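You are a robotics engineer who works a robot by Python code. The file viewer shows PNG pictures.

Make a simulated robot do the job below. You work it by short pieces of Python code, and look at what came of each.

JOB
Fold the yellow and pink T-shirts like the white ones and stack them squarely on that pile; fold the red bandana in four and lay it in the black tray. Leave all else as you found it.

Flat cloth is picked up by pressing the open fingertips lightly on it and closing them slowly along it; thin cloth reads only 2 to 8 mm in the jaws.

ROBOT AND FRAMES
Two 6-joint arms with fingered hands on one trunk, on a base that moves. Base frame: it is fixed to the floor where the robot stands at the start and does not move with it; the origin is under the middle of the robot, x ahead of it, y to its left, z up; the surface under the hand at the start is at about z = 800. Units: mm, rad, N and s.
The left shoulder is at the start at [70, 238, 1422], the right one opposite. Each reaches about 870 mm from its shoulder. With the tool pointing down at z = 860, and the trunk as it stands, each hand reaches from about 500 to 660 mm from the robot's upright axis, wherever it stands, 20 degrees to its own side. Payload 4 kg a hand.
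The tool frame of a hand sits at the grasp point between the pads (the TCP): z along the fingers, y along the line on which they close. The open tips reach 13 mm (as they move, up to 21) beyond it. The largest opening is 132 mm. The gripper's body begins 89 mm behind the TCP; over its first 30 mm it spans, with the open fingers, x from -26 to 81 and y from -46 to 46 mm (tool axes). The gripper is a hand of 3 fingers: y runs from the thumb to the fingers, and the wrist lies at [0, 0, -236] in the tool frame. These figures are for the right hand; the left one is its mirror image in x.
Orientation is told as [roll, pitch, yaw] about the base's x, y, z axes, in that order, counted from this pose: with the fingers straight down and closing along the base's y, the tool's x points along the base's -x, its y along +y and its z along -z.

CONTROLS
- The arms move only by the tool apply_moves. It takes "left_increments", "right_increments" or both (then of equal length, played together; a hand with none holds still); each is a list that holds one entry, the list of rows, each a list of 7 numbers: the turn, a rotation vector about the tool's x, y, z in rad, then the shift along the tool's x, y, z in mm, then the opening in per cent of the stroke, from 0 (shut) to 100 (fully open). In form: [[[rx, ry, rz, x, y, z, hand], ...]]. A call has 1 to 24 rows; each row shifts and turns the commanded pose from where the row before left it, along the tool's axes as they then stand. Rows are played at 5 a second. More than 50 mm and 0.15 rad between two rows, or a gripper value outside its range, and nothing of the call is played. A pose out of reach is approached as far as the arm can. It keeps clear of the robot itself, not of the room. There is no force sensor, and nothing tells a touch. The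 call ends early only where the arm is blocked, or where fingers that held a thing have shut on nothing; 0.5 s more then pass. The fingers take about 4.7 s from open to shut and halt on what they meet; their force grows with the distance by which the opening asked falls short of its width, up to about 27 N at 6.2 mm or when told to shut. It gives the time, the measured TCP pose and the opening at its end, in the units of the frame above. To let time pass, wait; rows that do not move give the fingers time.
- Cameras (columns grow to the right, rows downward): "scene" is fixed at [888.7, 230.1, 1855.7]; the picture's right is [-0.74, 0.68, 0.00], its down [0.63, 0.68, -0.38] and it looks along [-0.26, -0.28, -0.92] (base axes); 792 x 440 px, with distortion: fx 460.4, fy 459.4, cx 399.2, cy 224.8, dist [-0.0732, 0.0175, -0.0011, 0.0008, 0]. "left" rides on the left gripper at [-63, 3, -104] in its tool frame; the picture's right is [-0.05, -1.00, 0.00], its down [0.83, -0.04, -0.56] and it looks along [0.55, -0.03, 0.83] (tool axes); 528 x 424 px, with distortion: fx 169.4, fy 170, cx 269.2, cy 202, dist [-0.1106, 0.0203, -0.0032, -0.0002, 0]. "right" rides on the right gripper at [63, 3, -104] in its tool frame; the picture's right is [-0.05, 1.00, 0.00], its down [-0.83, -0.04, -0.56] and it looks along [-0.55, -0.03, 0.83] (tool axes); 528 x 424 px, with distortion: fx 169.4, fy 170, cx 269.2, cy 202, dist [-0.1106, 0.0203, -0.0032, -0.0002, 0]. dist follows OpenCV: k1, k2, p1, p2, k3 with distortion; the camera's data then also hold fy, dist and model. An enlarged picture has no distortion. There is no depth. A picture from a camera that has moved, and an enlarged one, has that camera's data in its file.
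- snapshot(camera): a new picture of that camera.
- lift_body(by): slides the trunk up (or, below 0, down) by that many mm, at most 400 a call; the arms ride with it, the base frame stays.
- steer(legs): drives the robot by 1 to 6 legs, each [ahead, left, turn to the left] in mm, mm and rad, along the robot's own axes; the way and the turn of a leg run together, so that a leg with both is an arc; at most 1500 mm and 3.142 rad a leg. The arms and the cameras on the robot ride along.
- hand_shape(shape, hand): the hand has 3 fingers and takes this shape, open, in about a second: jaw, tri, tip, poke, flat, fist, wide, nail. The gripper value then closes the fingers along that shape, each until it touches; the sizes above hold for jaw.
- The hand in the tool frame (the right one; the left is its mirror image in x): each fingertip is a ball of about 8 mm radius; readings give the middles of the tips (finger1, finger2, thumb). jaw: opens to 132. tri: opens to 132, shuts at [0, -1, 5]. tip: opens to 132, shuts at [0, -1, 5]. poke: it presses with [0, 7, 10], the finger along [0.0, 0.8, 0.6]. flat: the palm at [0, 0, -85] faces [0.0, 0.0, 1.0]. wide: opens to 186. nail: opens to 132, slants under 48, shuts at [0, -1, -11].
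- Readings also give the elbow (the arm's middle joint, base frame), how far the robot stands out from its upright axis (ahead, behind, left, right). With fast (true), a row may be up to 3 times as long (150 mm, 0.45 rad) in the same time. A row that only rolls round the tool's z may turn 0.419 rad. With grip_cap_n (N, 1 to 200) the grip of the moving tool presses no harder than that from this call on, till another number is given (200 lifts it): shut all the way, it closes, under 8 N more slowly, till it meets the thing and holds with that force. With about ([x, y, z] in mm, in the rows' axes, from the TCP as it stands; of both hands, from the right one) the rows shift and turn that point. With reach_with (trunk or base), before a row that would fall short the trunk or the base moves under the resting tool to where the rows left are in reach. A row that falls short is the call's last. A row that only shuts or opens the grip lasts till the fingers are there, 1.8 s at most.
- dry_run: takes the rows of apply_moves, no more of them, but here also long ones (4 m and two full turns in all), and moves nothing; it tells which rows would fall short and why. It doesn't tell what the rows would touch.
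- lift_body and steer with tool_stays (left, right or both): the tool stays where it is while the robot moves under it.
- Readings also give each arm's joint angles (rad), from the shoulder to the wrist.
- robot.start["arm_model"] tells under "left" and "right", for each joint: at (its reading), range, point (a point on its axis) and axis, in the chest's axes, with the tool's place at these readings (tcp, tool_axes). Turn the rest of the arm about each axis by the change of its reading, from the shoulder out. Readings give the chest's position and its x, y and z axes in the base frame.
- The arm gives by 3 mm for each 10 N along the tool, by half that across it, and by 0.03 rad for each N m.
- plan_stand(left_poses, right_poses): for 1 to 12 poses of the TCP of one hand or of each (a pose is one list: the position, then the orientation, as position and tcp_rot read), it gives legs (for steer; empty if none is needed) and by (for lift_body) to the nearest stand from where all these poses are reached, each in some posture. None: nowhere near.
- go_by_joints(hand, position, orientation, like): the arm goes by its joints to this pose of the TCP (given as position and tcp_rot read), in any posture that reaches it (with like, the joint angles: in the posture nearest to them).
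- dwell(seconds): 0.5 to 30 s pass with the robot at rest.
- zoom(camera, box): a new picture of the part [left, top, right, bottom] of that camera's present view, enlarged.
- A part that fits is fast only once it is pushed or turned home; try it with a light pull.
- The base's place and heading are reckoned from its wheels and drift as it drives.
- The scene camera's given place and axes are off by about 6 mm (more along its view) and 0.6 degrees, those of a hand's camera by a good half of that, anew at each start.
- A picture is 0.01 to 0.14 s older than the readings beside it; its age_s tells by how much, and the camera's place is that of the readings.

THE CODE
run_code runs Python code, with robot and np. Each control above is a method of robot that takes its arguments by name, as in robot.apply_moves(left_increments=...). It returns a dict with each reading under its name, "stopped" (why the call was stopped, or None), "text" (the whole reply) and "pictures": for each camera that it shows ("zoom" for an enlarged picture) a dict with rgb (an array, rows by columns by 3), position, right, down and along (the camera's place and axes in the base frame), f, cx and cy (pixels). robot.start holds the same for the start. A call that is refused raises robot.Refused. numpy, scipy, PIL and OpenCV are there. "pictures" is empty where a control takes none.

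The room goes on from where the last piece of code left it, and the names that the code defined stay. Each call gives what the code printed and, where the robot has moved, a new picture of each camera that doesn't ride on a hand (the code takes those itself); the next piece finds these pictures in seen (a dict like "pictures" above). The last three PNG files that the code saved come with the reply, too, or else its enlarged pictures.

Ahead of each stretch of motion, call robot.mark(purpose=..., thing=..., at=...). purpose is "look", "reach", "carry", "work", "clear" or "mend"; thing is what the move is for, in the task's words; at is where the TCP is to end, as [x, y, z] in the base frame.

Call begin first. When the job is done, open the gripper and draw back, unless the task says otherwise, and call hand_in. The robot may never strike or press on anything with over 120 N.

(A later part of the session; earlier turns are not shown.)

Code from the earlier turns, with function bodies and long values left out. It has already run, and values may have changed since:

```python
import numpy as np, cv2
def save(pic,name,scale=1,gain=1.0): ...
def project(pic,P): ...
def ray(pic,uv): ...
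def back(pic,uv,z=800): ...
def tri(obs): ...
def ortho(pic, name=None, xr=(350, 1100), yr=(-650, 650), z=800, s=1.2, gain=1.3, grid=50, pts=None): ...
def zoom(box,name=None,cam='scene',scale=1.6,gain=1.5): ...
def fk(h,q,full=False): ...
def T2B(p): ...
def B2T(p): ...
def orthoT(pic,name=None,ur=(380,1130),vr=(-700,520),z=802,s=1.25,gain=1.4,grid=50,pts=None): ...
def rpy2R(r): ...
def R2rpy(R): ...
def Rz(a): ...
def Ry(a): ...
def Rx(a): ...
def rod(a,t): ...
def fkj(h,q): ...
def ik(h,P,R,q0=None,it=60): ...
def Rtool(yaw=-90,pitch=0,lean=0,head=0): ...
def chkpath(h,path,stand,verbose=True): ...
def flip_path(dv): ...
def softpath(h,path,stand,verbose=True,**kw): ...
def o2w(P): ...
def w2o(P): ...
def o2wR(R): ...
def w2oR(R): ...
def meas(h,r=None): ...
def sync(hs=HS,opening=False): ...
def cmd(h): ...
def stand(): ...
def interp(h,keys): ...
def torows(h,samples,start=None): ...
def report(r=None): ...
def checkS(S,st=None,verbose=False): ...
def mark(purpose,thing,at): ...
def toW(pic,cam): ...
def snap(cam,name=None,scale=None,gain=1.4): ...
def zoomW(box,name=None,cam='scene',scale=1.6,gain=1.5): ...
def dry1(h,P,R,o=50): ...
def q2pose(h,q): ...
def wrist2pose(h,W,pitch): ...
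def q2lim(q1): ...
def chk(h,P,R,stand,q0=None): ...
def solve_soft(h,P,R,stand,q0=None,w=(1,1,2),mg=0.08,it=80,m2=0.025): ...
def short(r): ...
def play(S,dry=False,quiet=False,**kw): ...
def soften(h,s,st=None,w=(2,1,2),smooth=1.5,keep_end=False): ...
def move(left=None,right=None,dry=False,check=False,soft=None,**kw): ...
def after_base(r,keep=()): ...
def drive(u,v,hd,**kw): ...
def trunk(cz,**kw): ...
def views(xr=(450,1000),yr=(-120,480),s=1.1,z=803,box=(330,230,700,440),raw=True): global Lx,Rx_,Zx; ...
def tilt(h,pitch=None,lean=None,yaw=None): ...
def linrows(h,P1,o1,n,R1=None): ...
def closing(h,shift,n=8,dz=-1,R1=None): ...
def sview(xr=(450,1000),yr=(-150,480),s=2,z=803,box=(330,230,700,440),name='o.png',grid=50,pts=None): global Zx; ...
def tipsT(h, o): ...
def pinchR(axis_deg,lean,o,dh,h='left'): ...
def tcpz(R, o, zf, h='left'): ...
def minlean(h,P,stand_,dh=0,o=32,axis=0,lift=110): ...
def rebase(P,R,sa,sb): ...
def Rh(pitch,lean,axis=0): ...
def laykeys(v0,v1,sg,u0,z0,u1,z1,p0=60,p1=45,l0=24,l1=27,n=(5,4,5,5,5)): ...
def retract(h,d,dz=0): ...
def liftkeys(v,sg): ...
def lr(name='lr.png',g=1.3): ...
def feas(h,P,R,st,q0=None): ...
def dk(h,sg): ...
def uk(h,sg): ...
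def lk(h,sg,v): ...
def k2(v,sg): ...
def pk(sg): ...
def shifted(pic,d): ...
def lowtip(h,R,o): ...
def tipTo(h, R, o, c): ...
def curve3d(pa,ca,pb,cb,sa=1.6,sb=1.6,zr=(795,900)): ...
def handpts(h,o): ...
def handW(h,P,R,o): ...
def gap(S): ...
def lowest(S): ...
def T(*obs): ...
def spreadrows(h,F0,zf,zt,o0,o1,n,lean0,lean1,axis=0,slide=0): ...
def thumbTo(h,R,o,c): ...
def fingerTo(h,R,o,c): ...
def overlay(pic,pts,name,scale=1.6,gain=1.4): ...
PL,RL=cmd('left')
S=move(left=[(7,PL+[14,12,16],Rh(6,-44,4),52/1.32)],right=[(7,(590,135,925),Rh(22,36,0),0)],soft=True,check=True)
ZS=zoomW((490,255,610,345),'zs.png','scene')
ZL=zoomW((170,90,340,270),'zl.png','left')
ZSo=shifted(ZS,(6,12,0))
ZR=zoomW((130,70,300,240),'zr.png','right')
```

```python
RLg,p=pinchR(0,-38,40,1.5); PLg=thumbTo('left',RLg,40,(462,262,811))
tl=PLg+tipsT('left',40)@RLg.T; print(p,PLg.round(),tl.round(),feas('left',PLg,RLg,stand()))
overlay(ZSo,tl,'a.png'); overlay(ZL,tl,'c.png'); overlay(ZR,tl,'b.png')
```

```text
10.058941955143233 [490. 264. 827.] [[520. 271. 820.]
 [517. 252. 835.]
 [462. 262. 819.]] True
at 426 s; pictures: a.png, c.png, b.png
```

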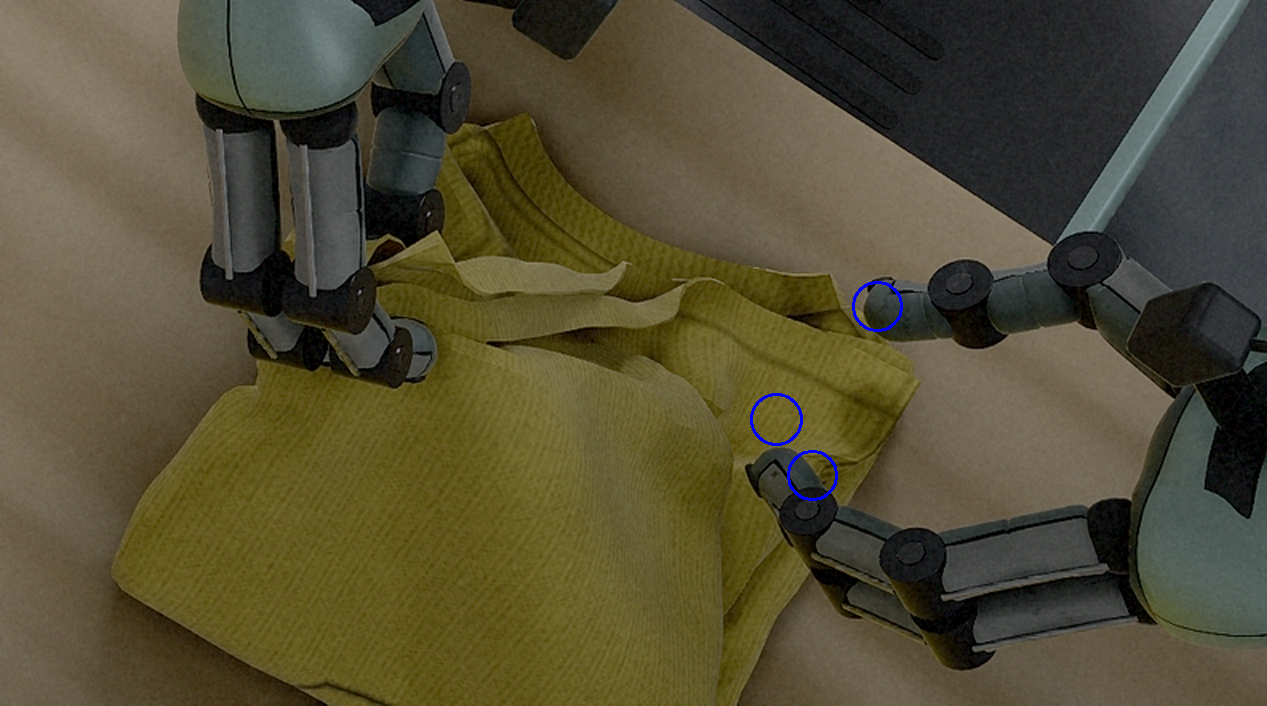

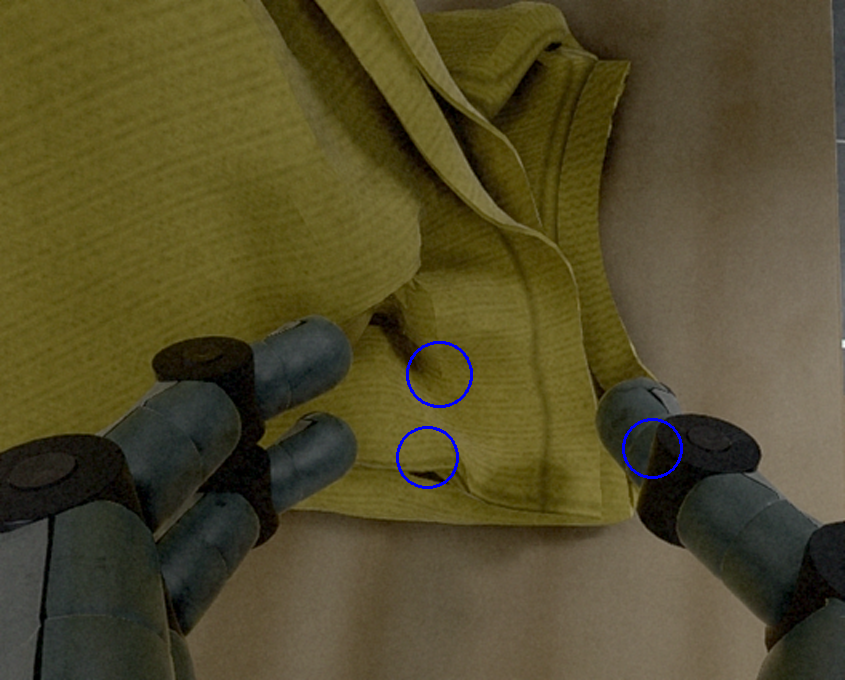

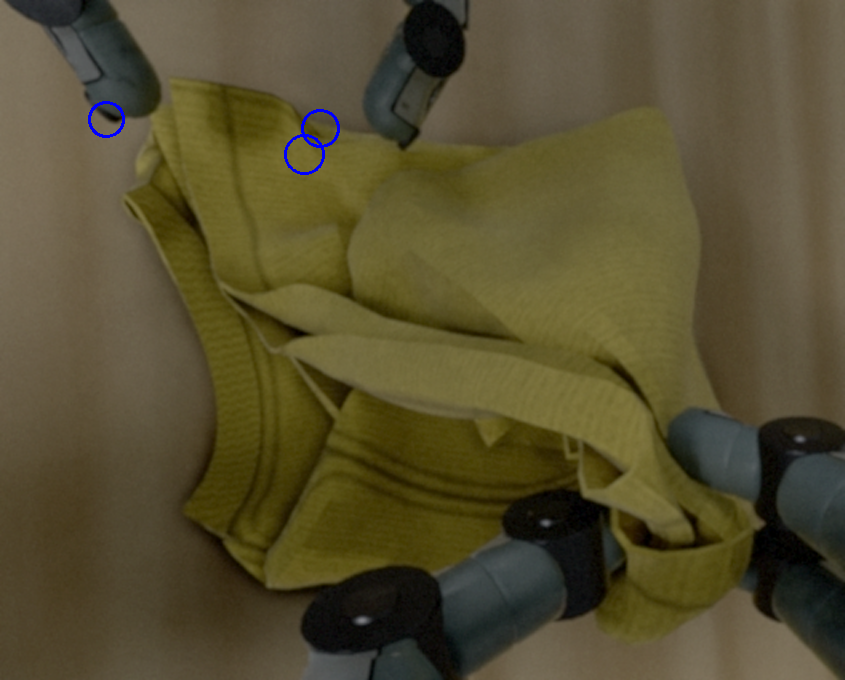

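```python
RLg,p=pinchR(0,-39,40,1); PLg=thumbTo('left',RLg,40,(463,257,810))
mark('mend','yellow T-shirt hem corner',PLg)
move(left=[(3,PLg+[4,1,17],RLg,40/1.32),(3,PLg,RLg,None)],soft=True)
Lx=snap('left','l.png')
play({'left':closing('left',(-13,0),9,dz=-1)})
Lx=snap('left');Rx_=snap('right');lr()
```

```text
left rows 6 max step 6.8 0.054 max dq 0.06 margin (np.float64(0.03), 2, [-0.11, -0.13, 0.0, 1.73, 0.57, -1.49, -0.09])
l [491.4 259.6 824.9] err [ 0.6  0.3 -0.7] rot [ 0.  0. -0.] open 41.3 tips [[-11.5, 27.7, 4.9], [11.9, 28.0, 4.6], [-0.6, -29.2, 4.5]]
r [590.3 134.4 924.8] err [ 0.3 -0.6 -0.2] rot [-0.  0.  0.] open 9.7 tips [[11.9, 8.8, 4.0], [-12.3, 9.7, 5.3], [0.2, -7.0, 1.0]]
stand [  83.5  212.    -0.2 1357.1] t 428.0 stopped None
l [479.  258.7 824.6] err [ 1.2 -0.6  0. ] rot [ 0.  0. -0.] open 3.8 tips [[-12.0, 5.6, 3.0], [12.1, 6.1, 2.7], [-0.2, -4.6, 0.8]]
r [590.2 134.4 924.7] err [ 0.2 -0.6 -0.3] rot [-0.  0.  0.] open 9.7 tips [[11.9, 8.8, 4.0], [-12.3, 9.7, 5.3], [0.2, -7.0, 1.0]]
stand [  83.5  212.    -0.2 1357.1] t 430.3 stopped None
at 431 s; pictures: scene, l.png, lr.png
```

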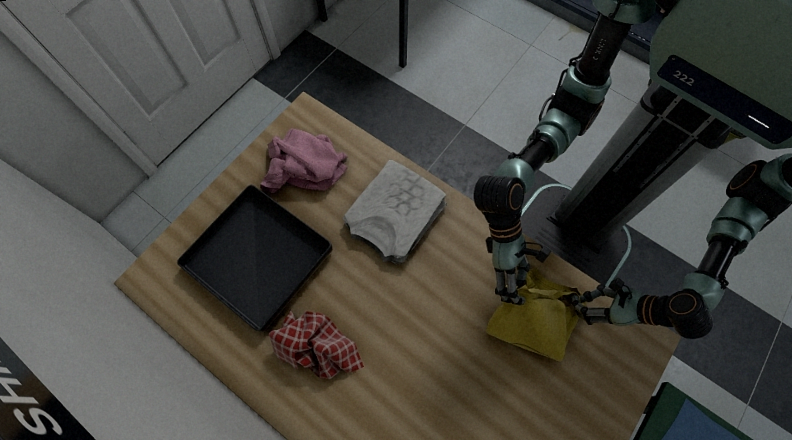

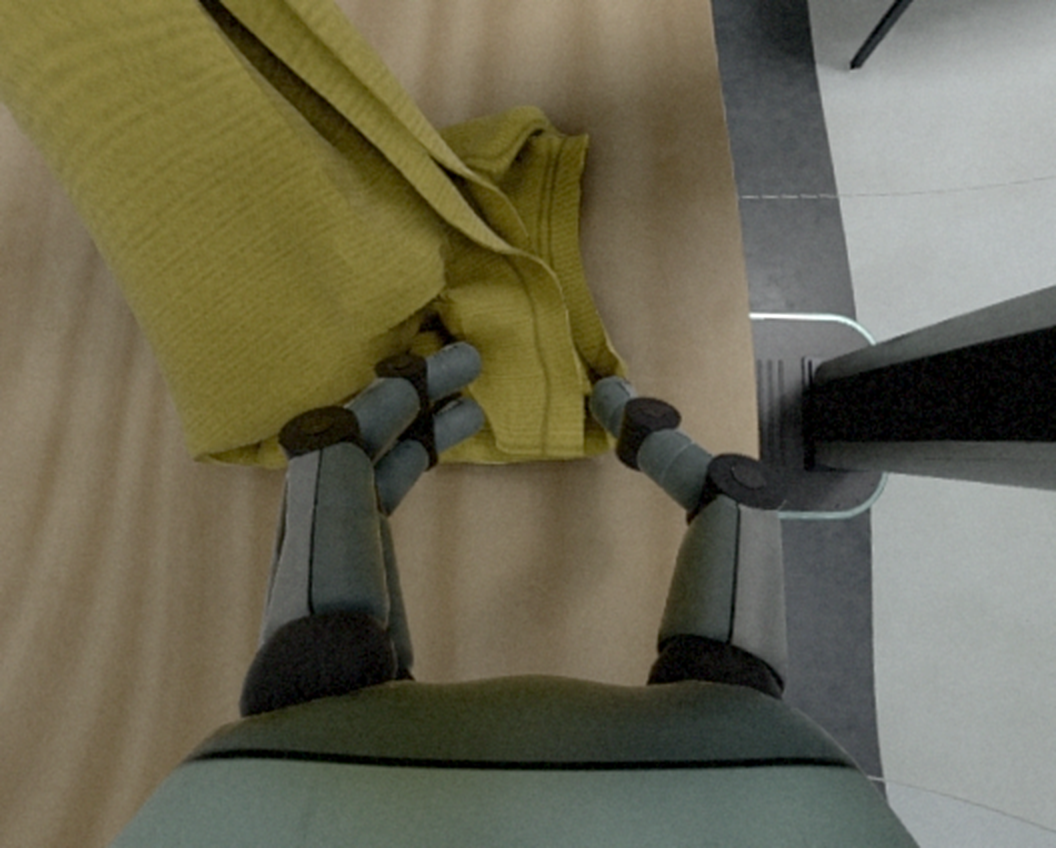

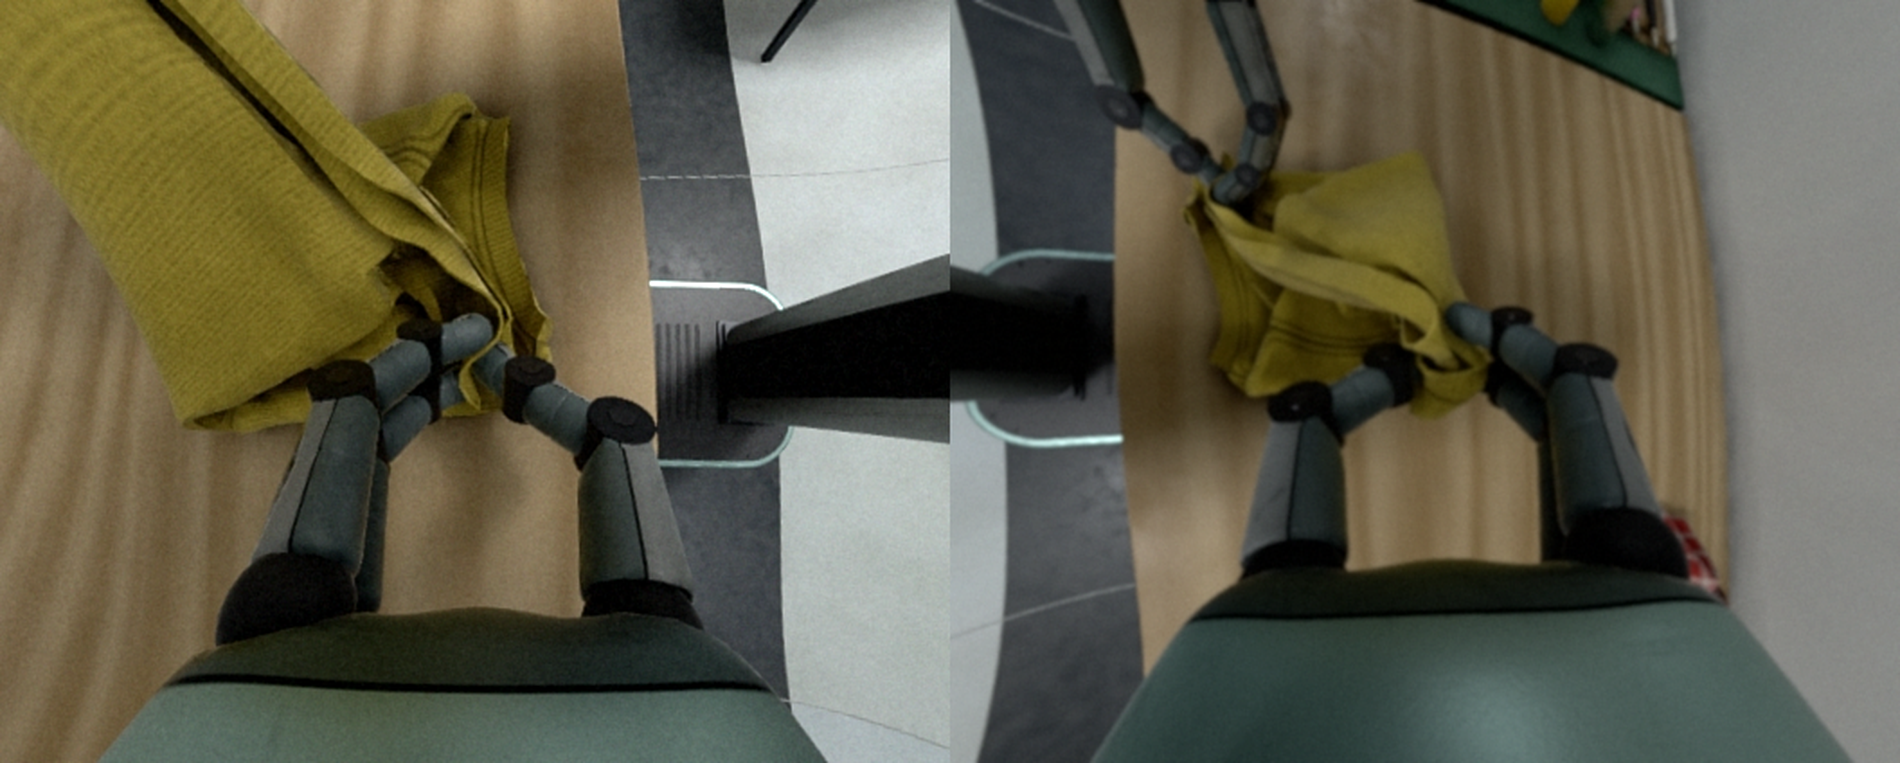

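```python
mark('mend','yellow T-shirt hem',(640,320,970))
S=move(left=[(4,(480,275,870),Rh(14,-38,0),0),(5,(540,305,935),Rh(20,-33,0),0),(5,(630,322,975),Rh(22,-27,0),0)],right=[(4,(590,132,927),None,0),(5,(605,128,938),None,0),(5,(655,124,950),Rh(22,32,0),0)],soft=True,check=True)
print(gap(S),[round(np.linalg.norm(a[0]-b[0])) for a,b in zip(S['left'],S['right'])]); play(S)
views(xr=(380,850),yr=(40,420),s=1.6,z=805); lr()
```

```text
left rows 14 max step 24.3 0.03 max dq 0.07 margin (np.float64(0.03), 0, [-0.17, -0.13, 0.0, 1.75, 0.57, -1.45, -0.13])
right rows 14 max step 13.3 0.02 max dq 0.04 margin (np.float64(0.08), 0, [0.08, -0.08, 0.0, 1.78, 0.55, -1.5, -0.07])
[143, 143, 145, 147, 147, 147, 148, 148, 149, 150, 152, 155, 156, 155] [193, 191, 190, 189, 189, 188, 187, 187, 189, 190, 193, 196, 199, 201]
l [630.6 322.  975.1] err [0.6 0.  0.1] rot [ 0. -0. -0.] open 3.5 tips [[-12.3, 4.6, 3.6], [12.1, 6.1, 2.7], [-0.2, -4.6, 0.8]]
r [654.9 123.6 949.6] err [-0.1 -0.4 -0.4] rot [-0. -0. -0.] open 9.7 tips [[11.9, 8.8, 4.0], [-12.3, 9.7, 5.3], [0.2, -7.0, 1.0]]
stand [  83.5  212.    -0.2 1357.1] t 434.4 stopped None
at 435 s; pictures: scene, z1.png, o.png, lr.png
```

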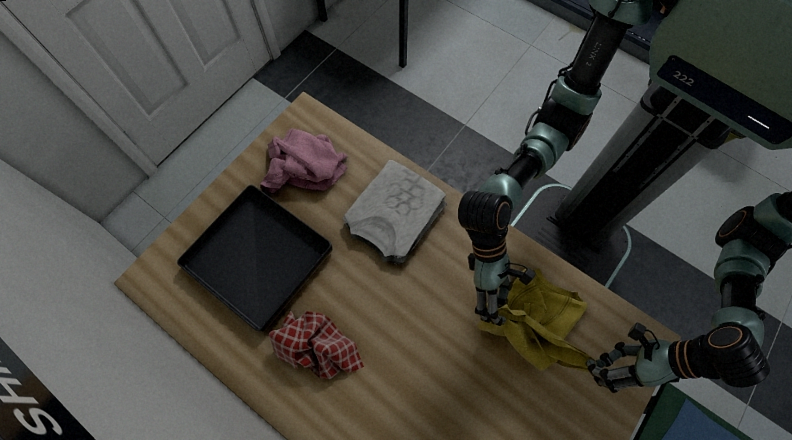

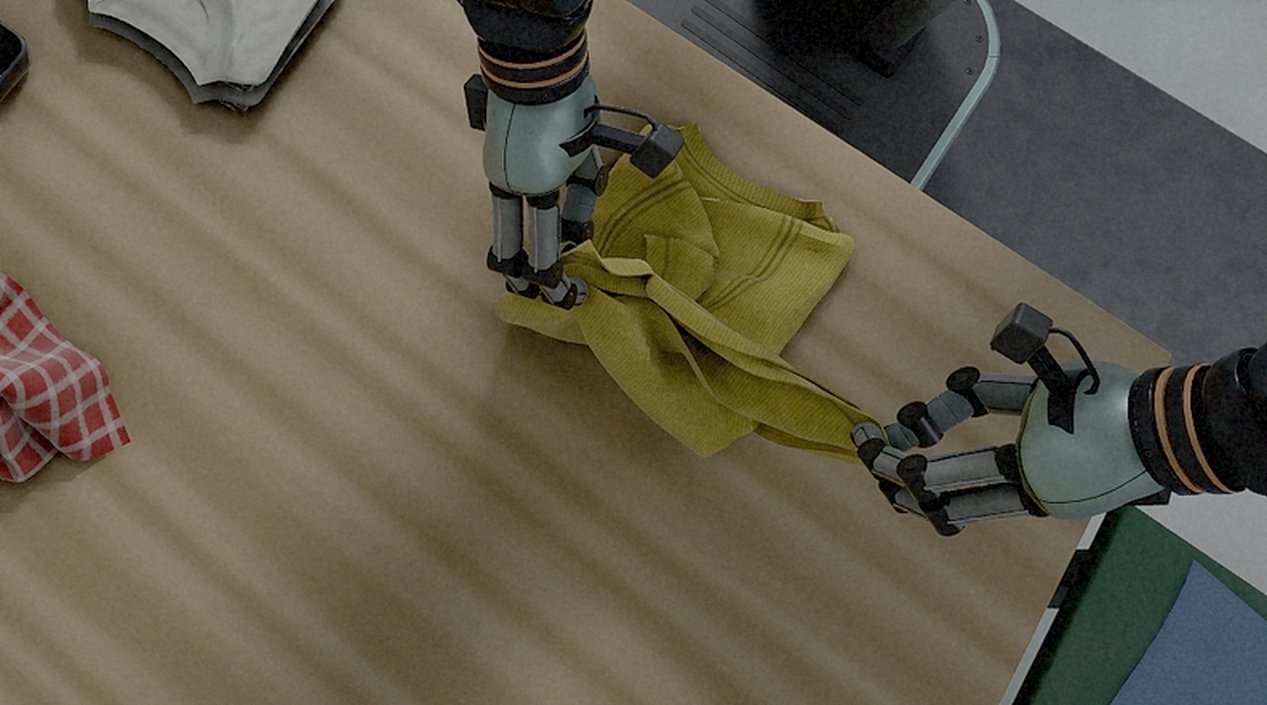

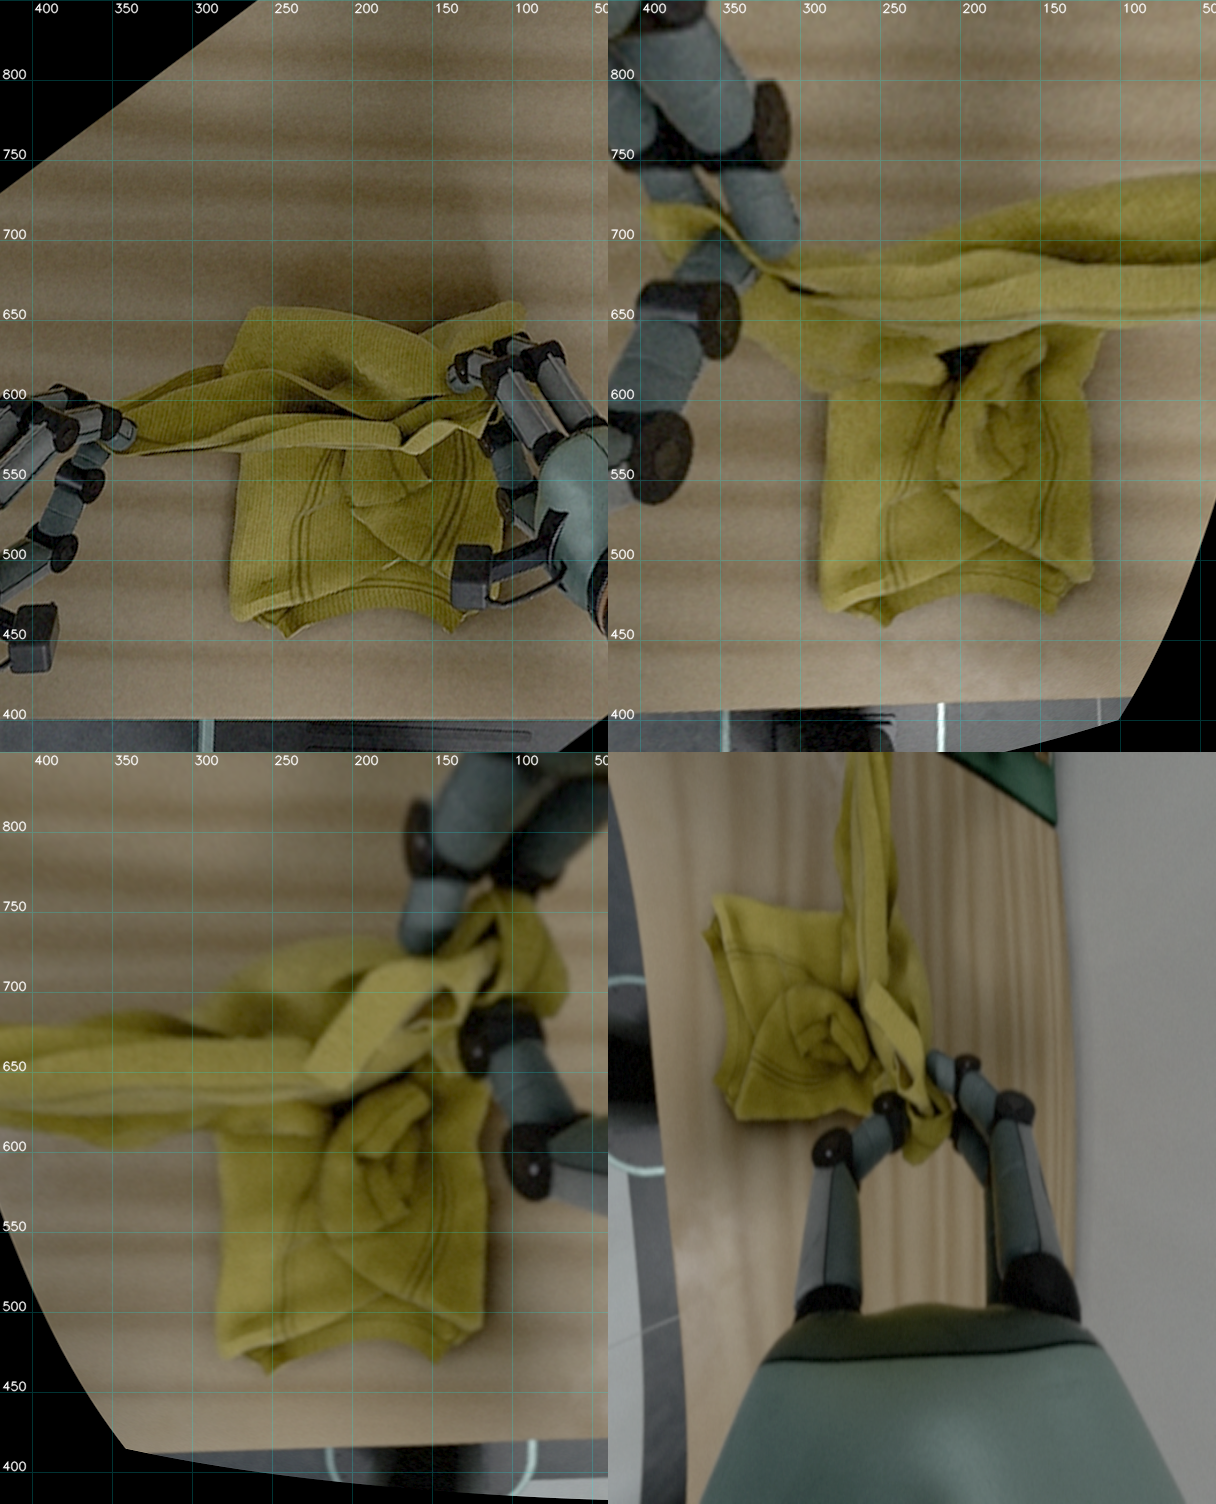

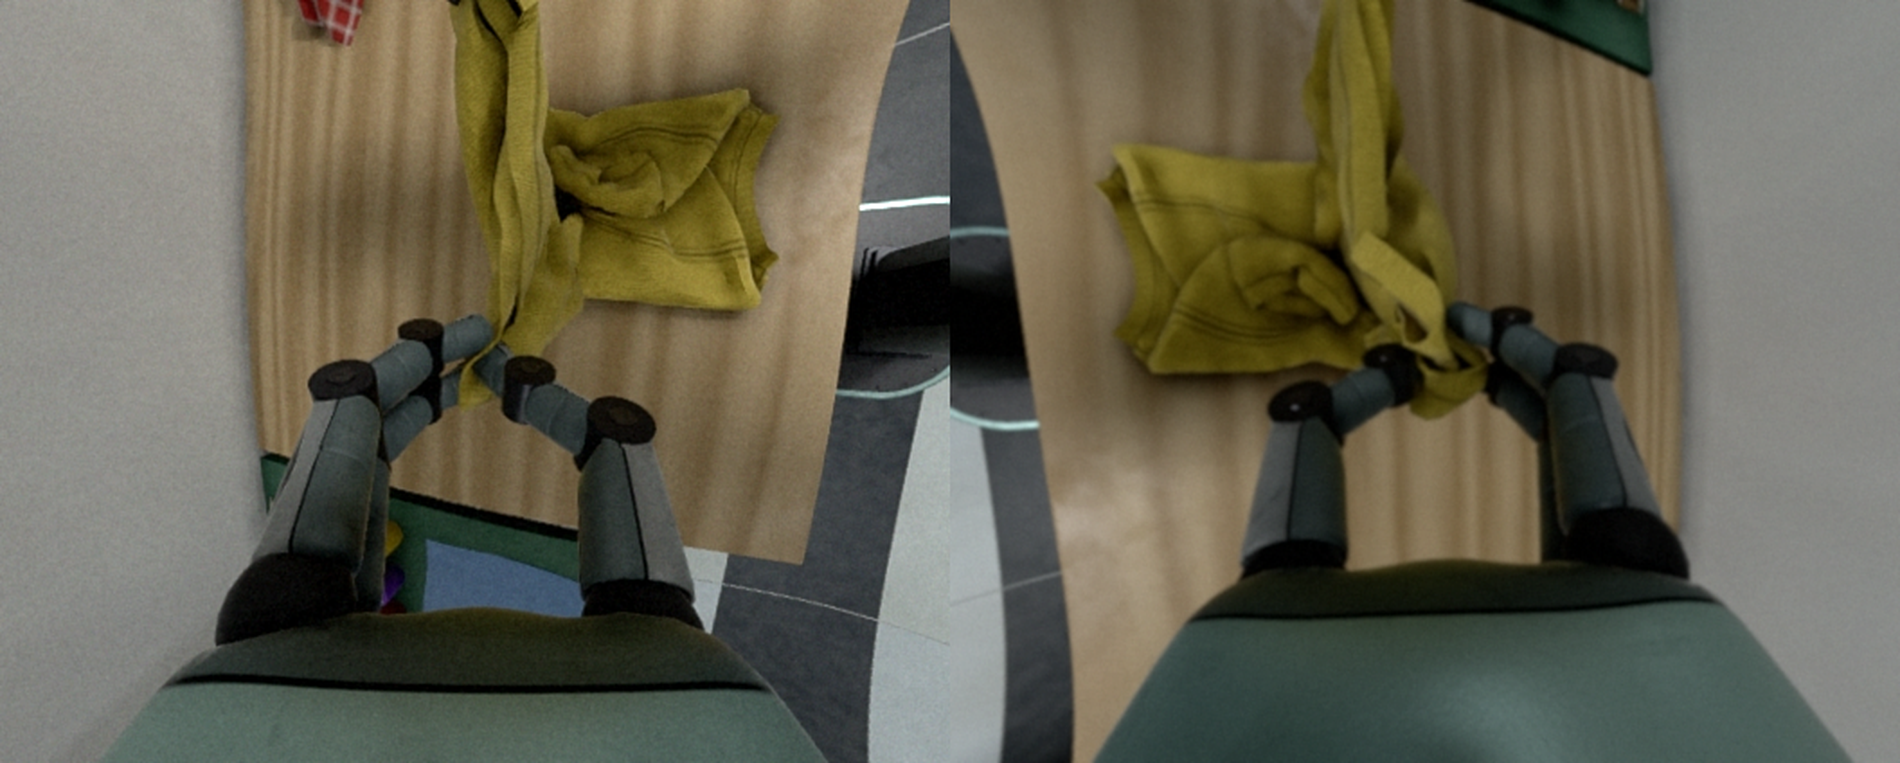

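```python
mark('mend','yellow T-shirt hem',(850,320,840))
move(left=[(5,(640,328,938),Rh(10,-24,0),0)],right=[(5,(637,130,900),Rh(10,28,0),0)],soft=True)
drive(252,200,0)
PL,RL=cmd('left'); PR,RR=cmd('right'); print(PL,PR)
S=move(left=[(4,(843,320,890),Rh(4,-18,0),0),(4,(860,322,840),Rh(2,-12,0),0)],right=[(4,(828,120,865),Rh(4,20,0),0),(4,(838,120,836),Rh(2,16,0),0)],soft=True,check=True)
print(gap(S),lowest(S)); play(S)
views(xr=(420,950),yr=(20,420),s=1.5,z=805); lr()
```

```text
left rows 5 max step 10.2 0.057 max dq 0.07 margin (np.float64(0.09), 0, [0.25, -0.07, 0.0, 1.77, 0.4, -1.67, 0.04])
right rows 5 max step 14.0 0.058 max dq 0.05 margin (np.float64(0.04), 3, [0.33, -0.12, 0.0, 1.47, 0.38, -1.59, 0.02])
l [640.6 328.6 938.1] err [0.6 0.6 0.1] rot [ 0. -0. -0.] open 3.2 tips [[-12.3, 4.6, 3.6], [12.1, 6.1, 2.7], [-0.2, -4.6, 0.8]]
r [637.2 129.5 900. ] err [ 0.2 -0.5  0. ] rot [-0.  0. -0.] open 9.7 tips [[11.9, 8.8, 4.0], [-12.3, 9.7, 5.3], [0.2, -7.0, 1.0]]
stand [  83.5  212.    -0.2 1357.1] t 436.2 stopped None
l [807.9 318.  938.3] err [0. 0. 0.] rot [0. 0. 0.] open 3.2 tips [[-12.3, 4.6, 3.6], [12.1, 6.1, 2.7], [-0.2, -4.6, 0.8]]
r [804.8 119.1 900. ] err [0. 0. 0.] rot [0. 0. 0.] open 9.7 tips [[11.9, 8.8, 4.0], [-12.3, 9.7, 5.3], [0.2, -7.0, 1.0]]
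stand [ 257.8  198.8   -0.1 1357.1] t 438.3 stopped None
[807.86 318.   938.3 ] [804.82 119.13 900.  ]
left rows 8 max step 17.8 0.045 max dq 0.12 margin (np.float64(0.1), 2, [0.47, -0.09, 0.0, 1.31, 0.26, -1.67, 0.06])
right rows 8 max step 12.6 0.049 max dq 0.09 margin (np.float64(0.03), 0, [0.34, -0.13, 0.0, 1.42, 0.36, -1.6, 0.03])
[138, 130, 122, 115, 109, 103, 97, 94] {'left': [915, 902, 888, 874, 860, 845, 832, 825], 'right': [878, 868, 858, 849, 840, 831, 824, 820]}
l [859.8 322.  840.1] err [-0.2  0.   0.1] rot [-0.01 -0.   -0.  ] open 3.2 tips [[-12.3, 4.6, 3.6], [12.1, 5.1, 3.8], [-0.2, -4.6, 0.8]]
r [838.1 120.3 836.3] err [0.1 0.3 0.3] rot [-0. -0. -0.] open 9.7 tips [[11.9, 8.8, 4.0], [-12.3, 9.7, 5.3], [0.2, -7.0, 1.0]]
stand [ 257.7  198.8   -0.1 1357.1] t 440.8 stopped None
at 441 s; pictures: scene, z1.png, o.png, lr.png
```

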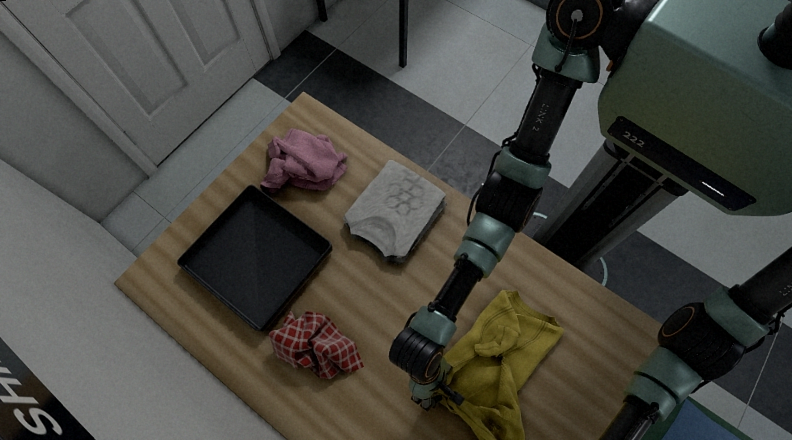

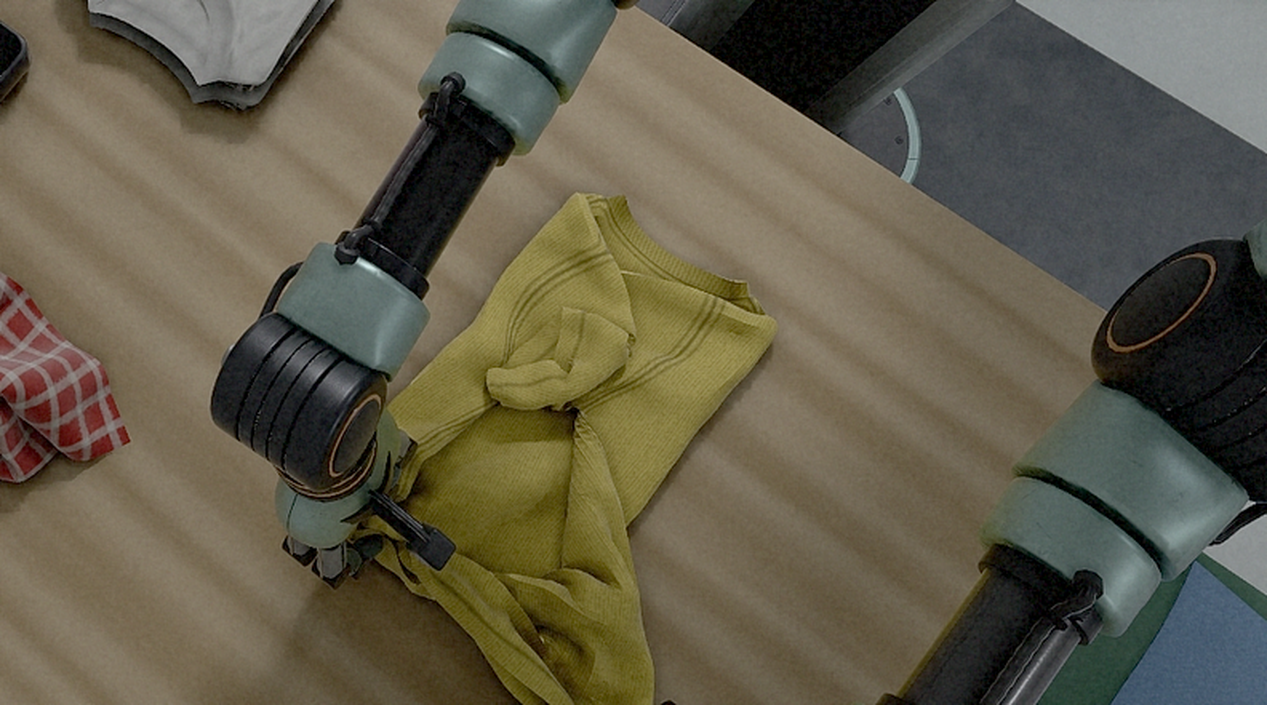

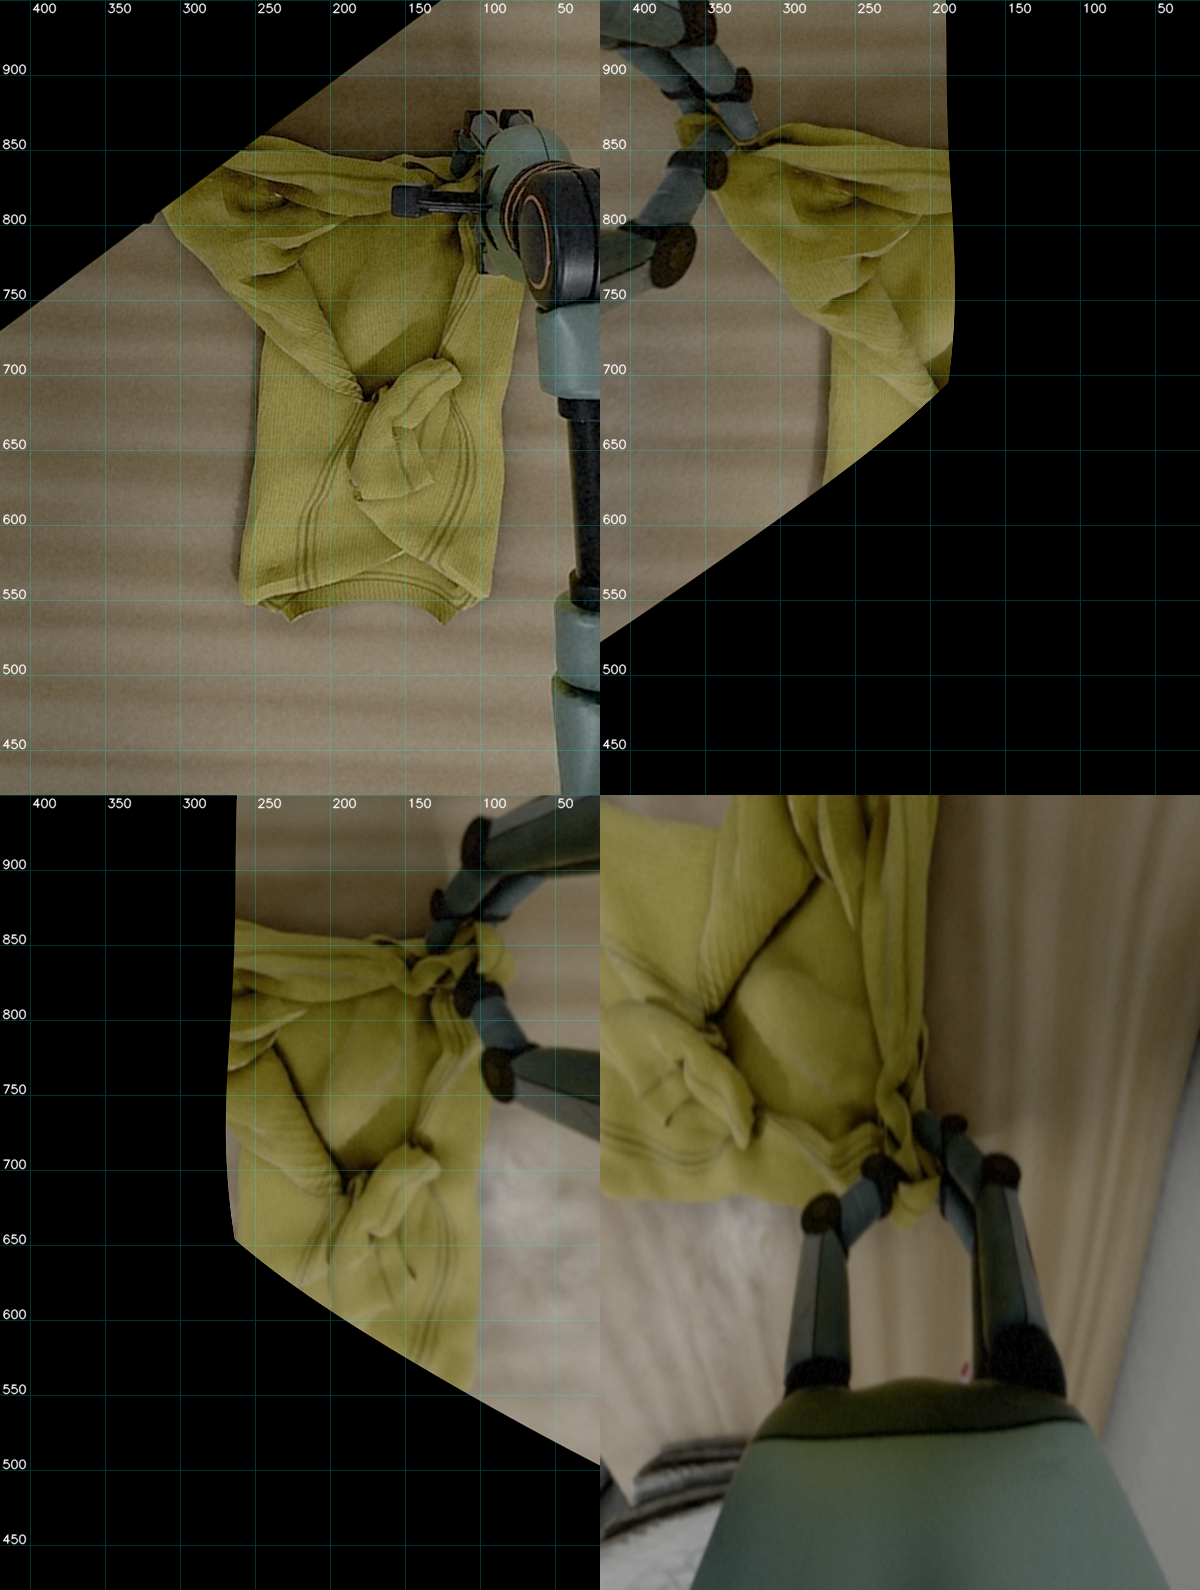

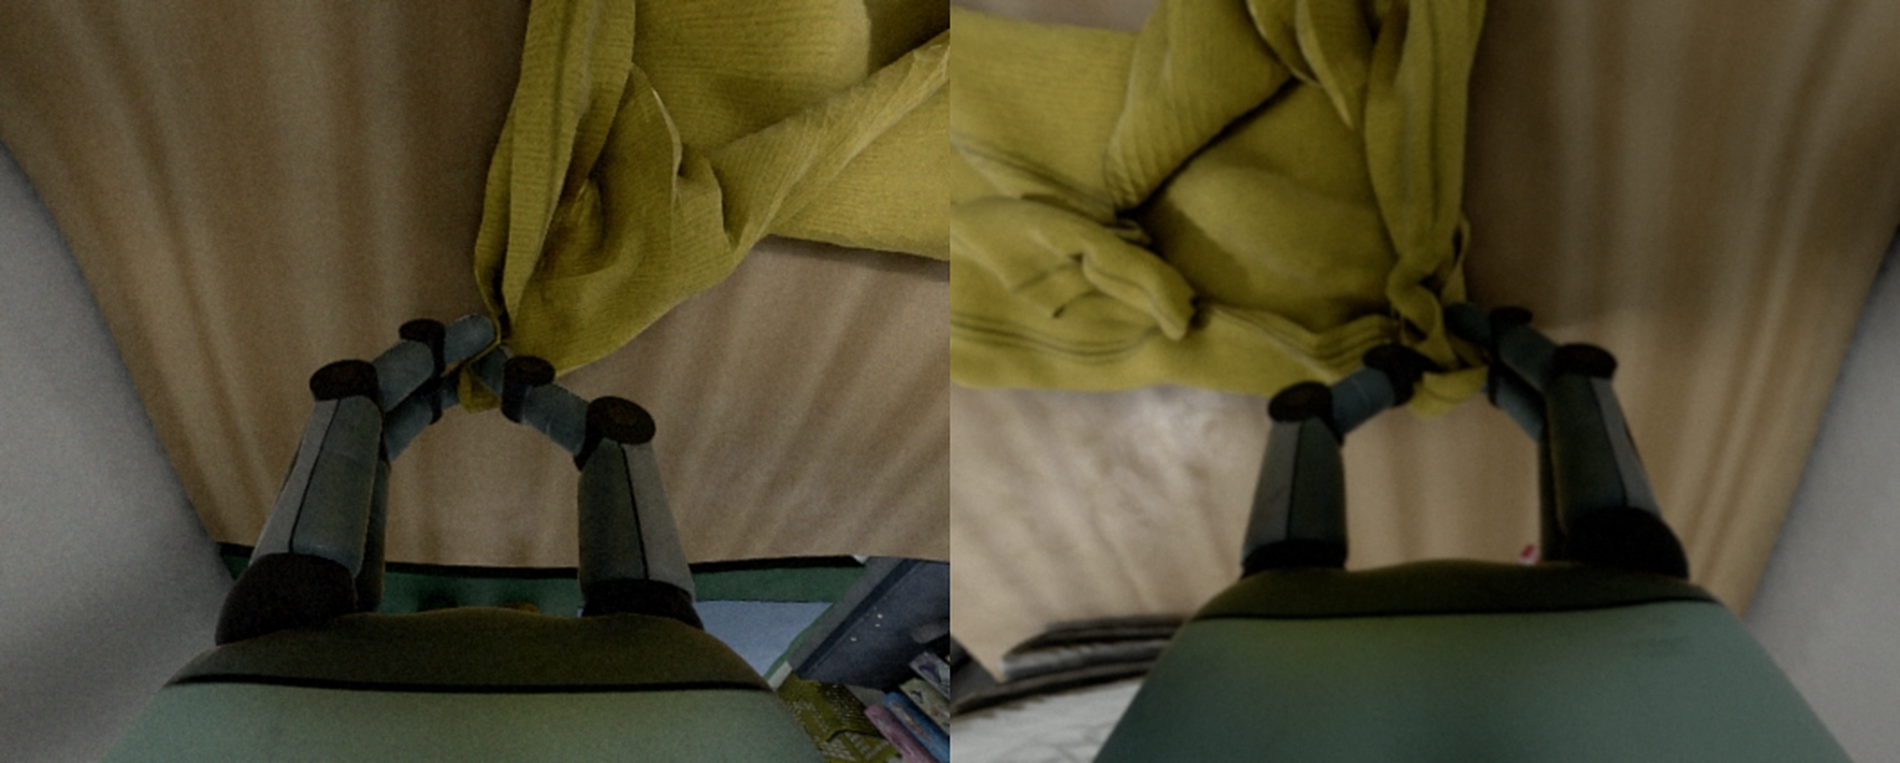

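```python
PR,RR=cmd('right')
mark('mend','yellow T-shirt',(730,150,900))
S=move(right=[(3,PR+[2,0,-6],None,14),(4,PR+[0,-4,22],None,34),(6,(760,125,905),Rh(2,26,0),24)],soft=True,check=True)
print(gap(S),lowest(S)); play(S)
views(xr=(500,950),yr=(20,420),s=1.6,z=805); lr()
```

```text
right rows 13 max step 20.1 0.051 max dq 0.11 margin (np.float64(0.03), 10, [0.35, -0.13, 0.0, 1.42, 0.36, -1.72, 0.09])
[94, 94, 94, 95, 96, 99, 101, 106, 116, 128, 137, 139, 141] {'right': [818, 815, 814, 817, 825, 834, 842, 850, 859, 868, 877, 883, 887]}
l [859.6 322.2 840.1] err [-0.4  0.2  0.1] rot [-0.  0. -0.] open 3.2 tips [[-12.3, 4.6, 3.6], [12.1, 5.1, 3.8], [-0.2, -4.6, 0.8]]
r [759.4 124.8 905.4] err [-0.6 -0.2  0.4] rot [-0.   -0.01 -0.  ] open 30.5 tips [[12.3, 24.4, 6.5], [-12.5, 24.1, 6.0], [-0.1, -24.4, 4.3]]
stand [ 257.7  198.8   -0.1 1357.1] t 443.8 stopped None
at 444 s; pictures: scene, z1.png, o.png, lr.png
```

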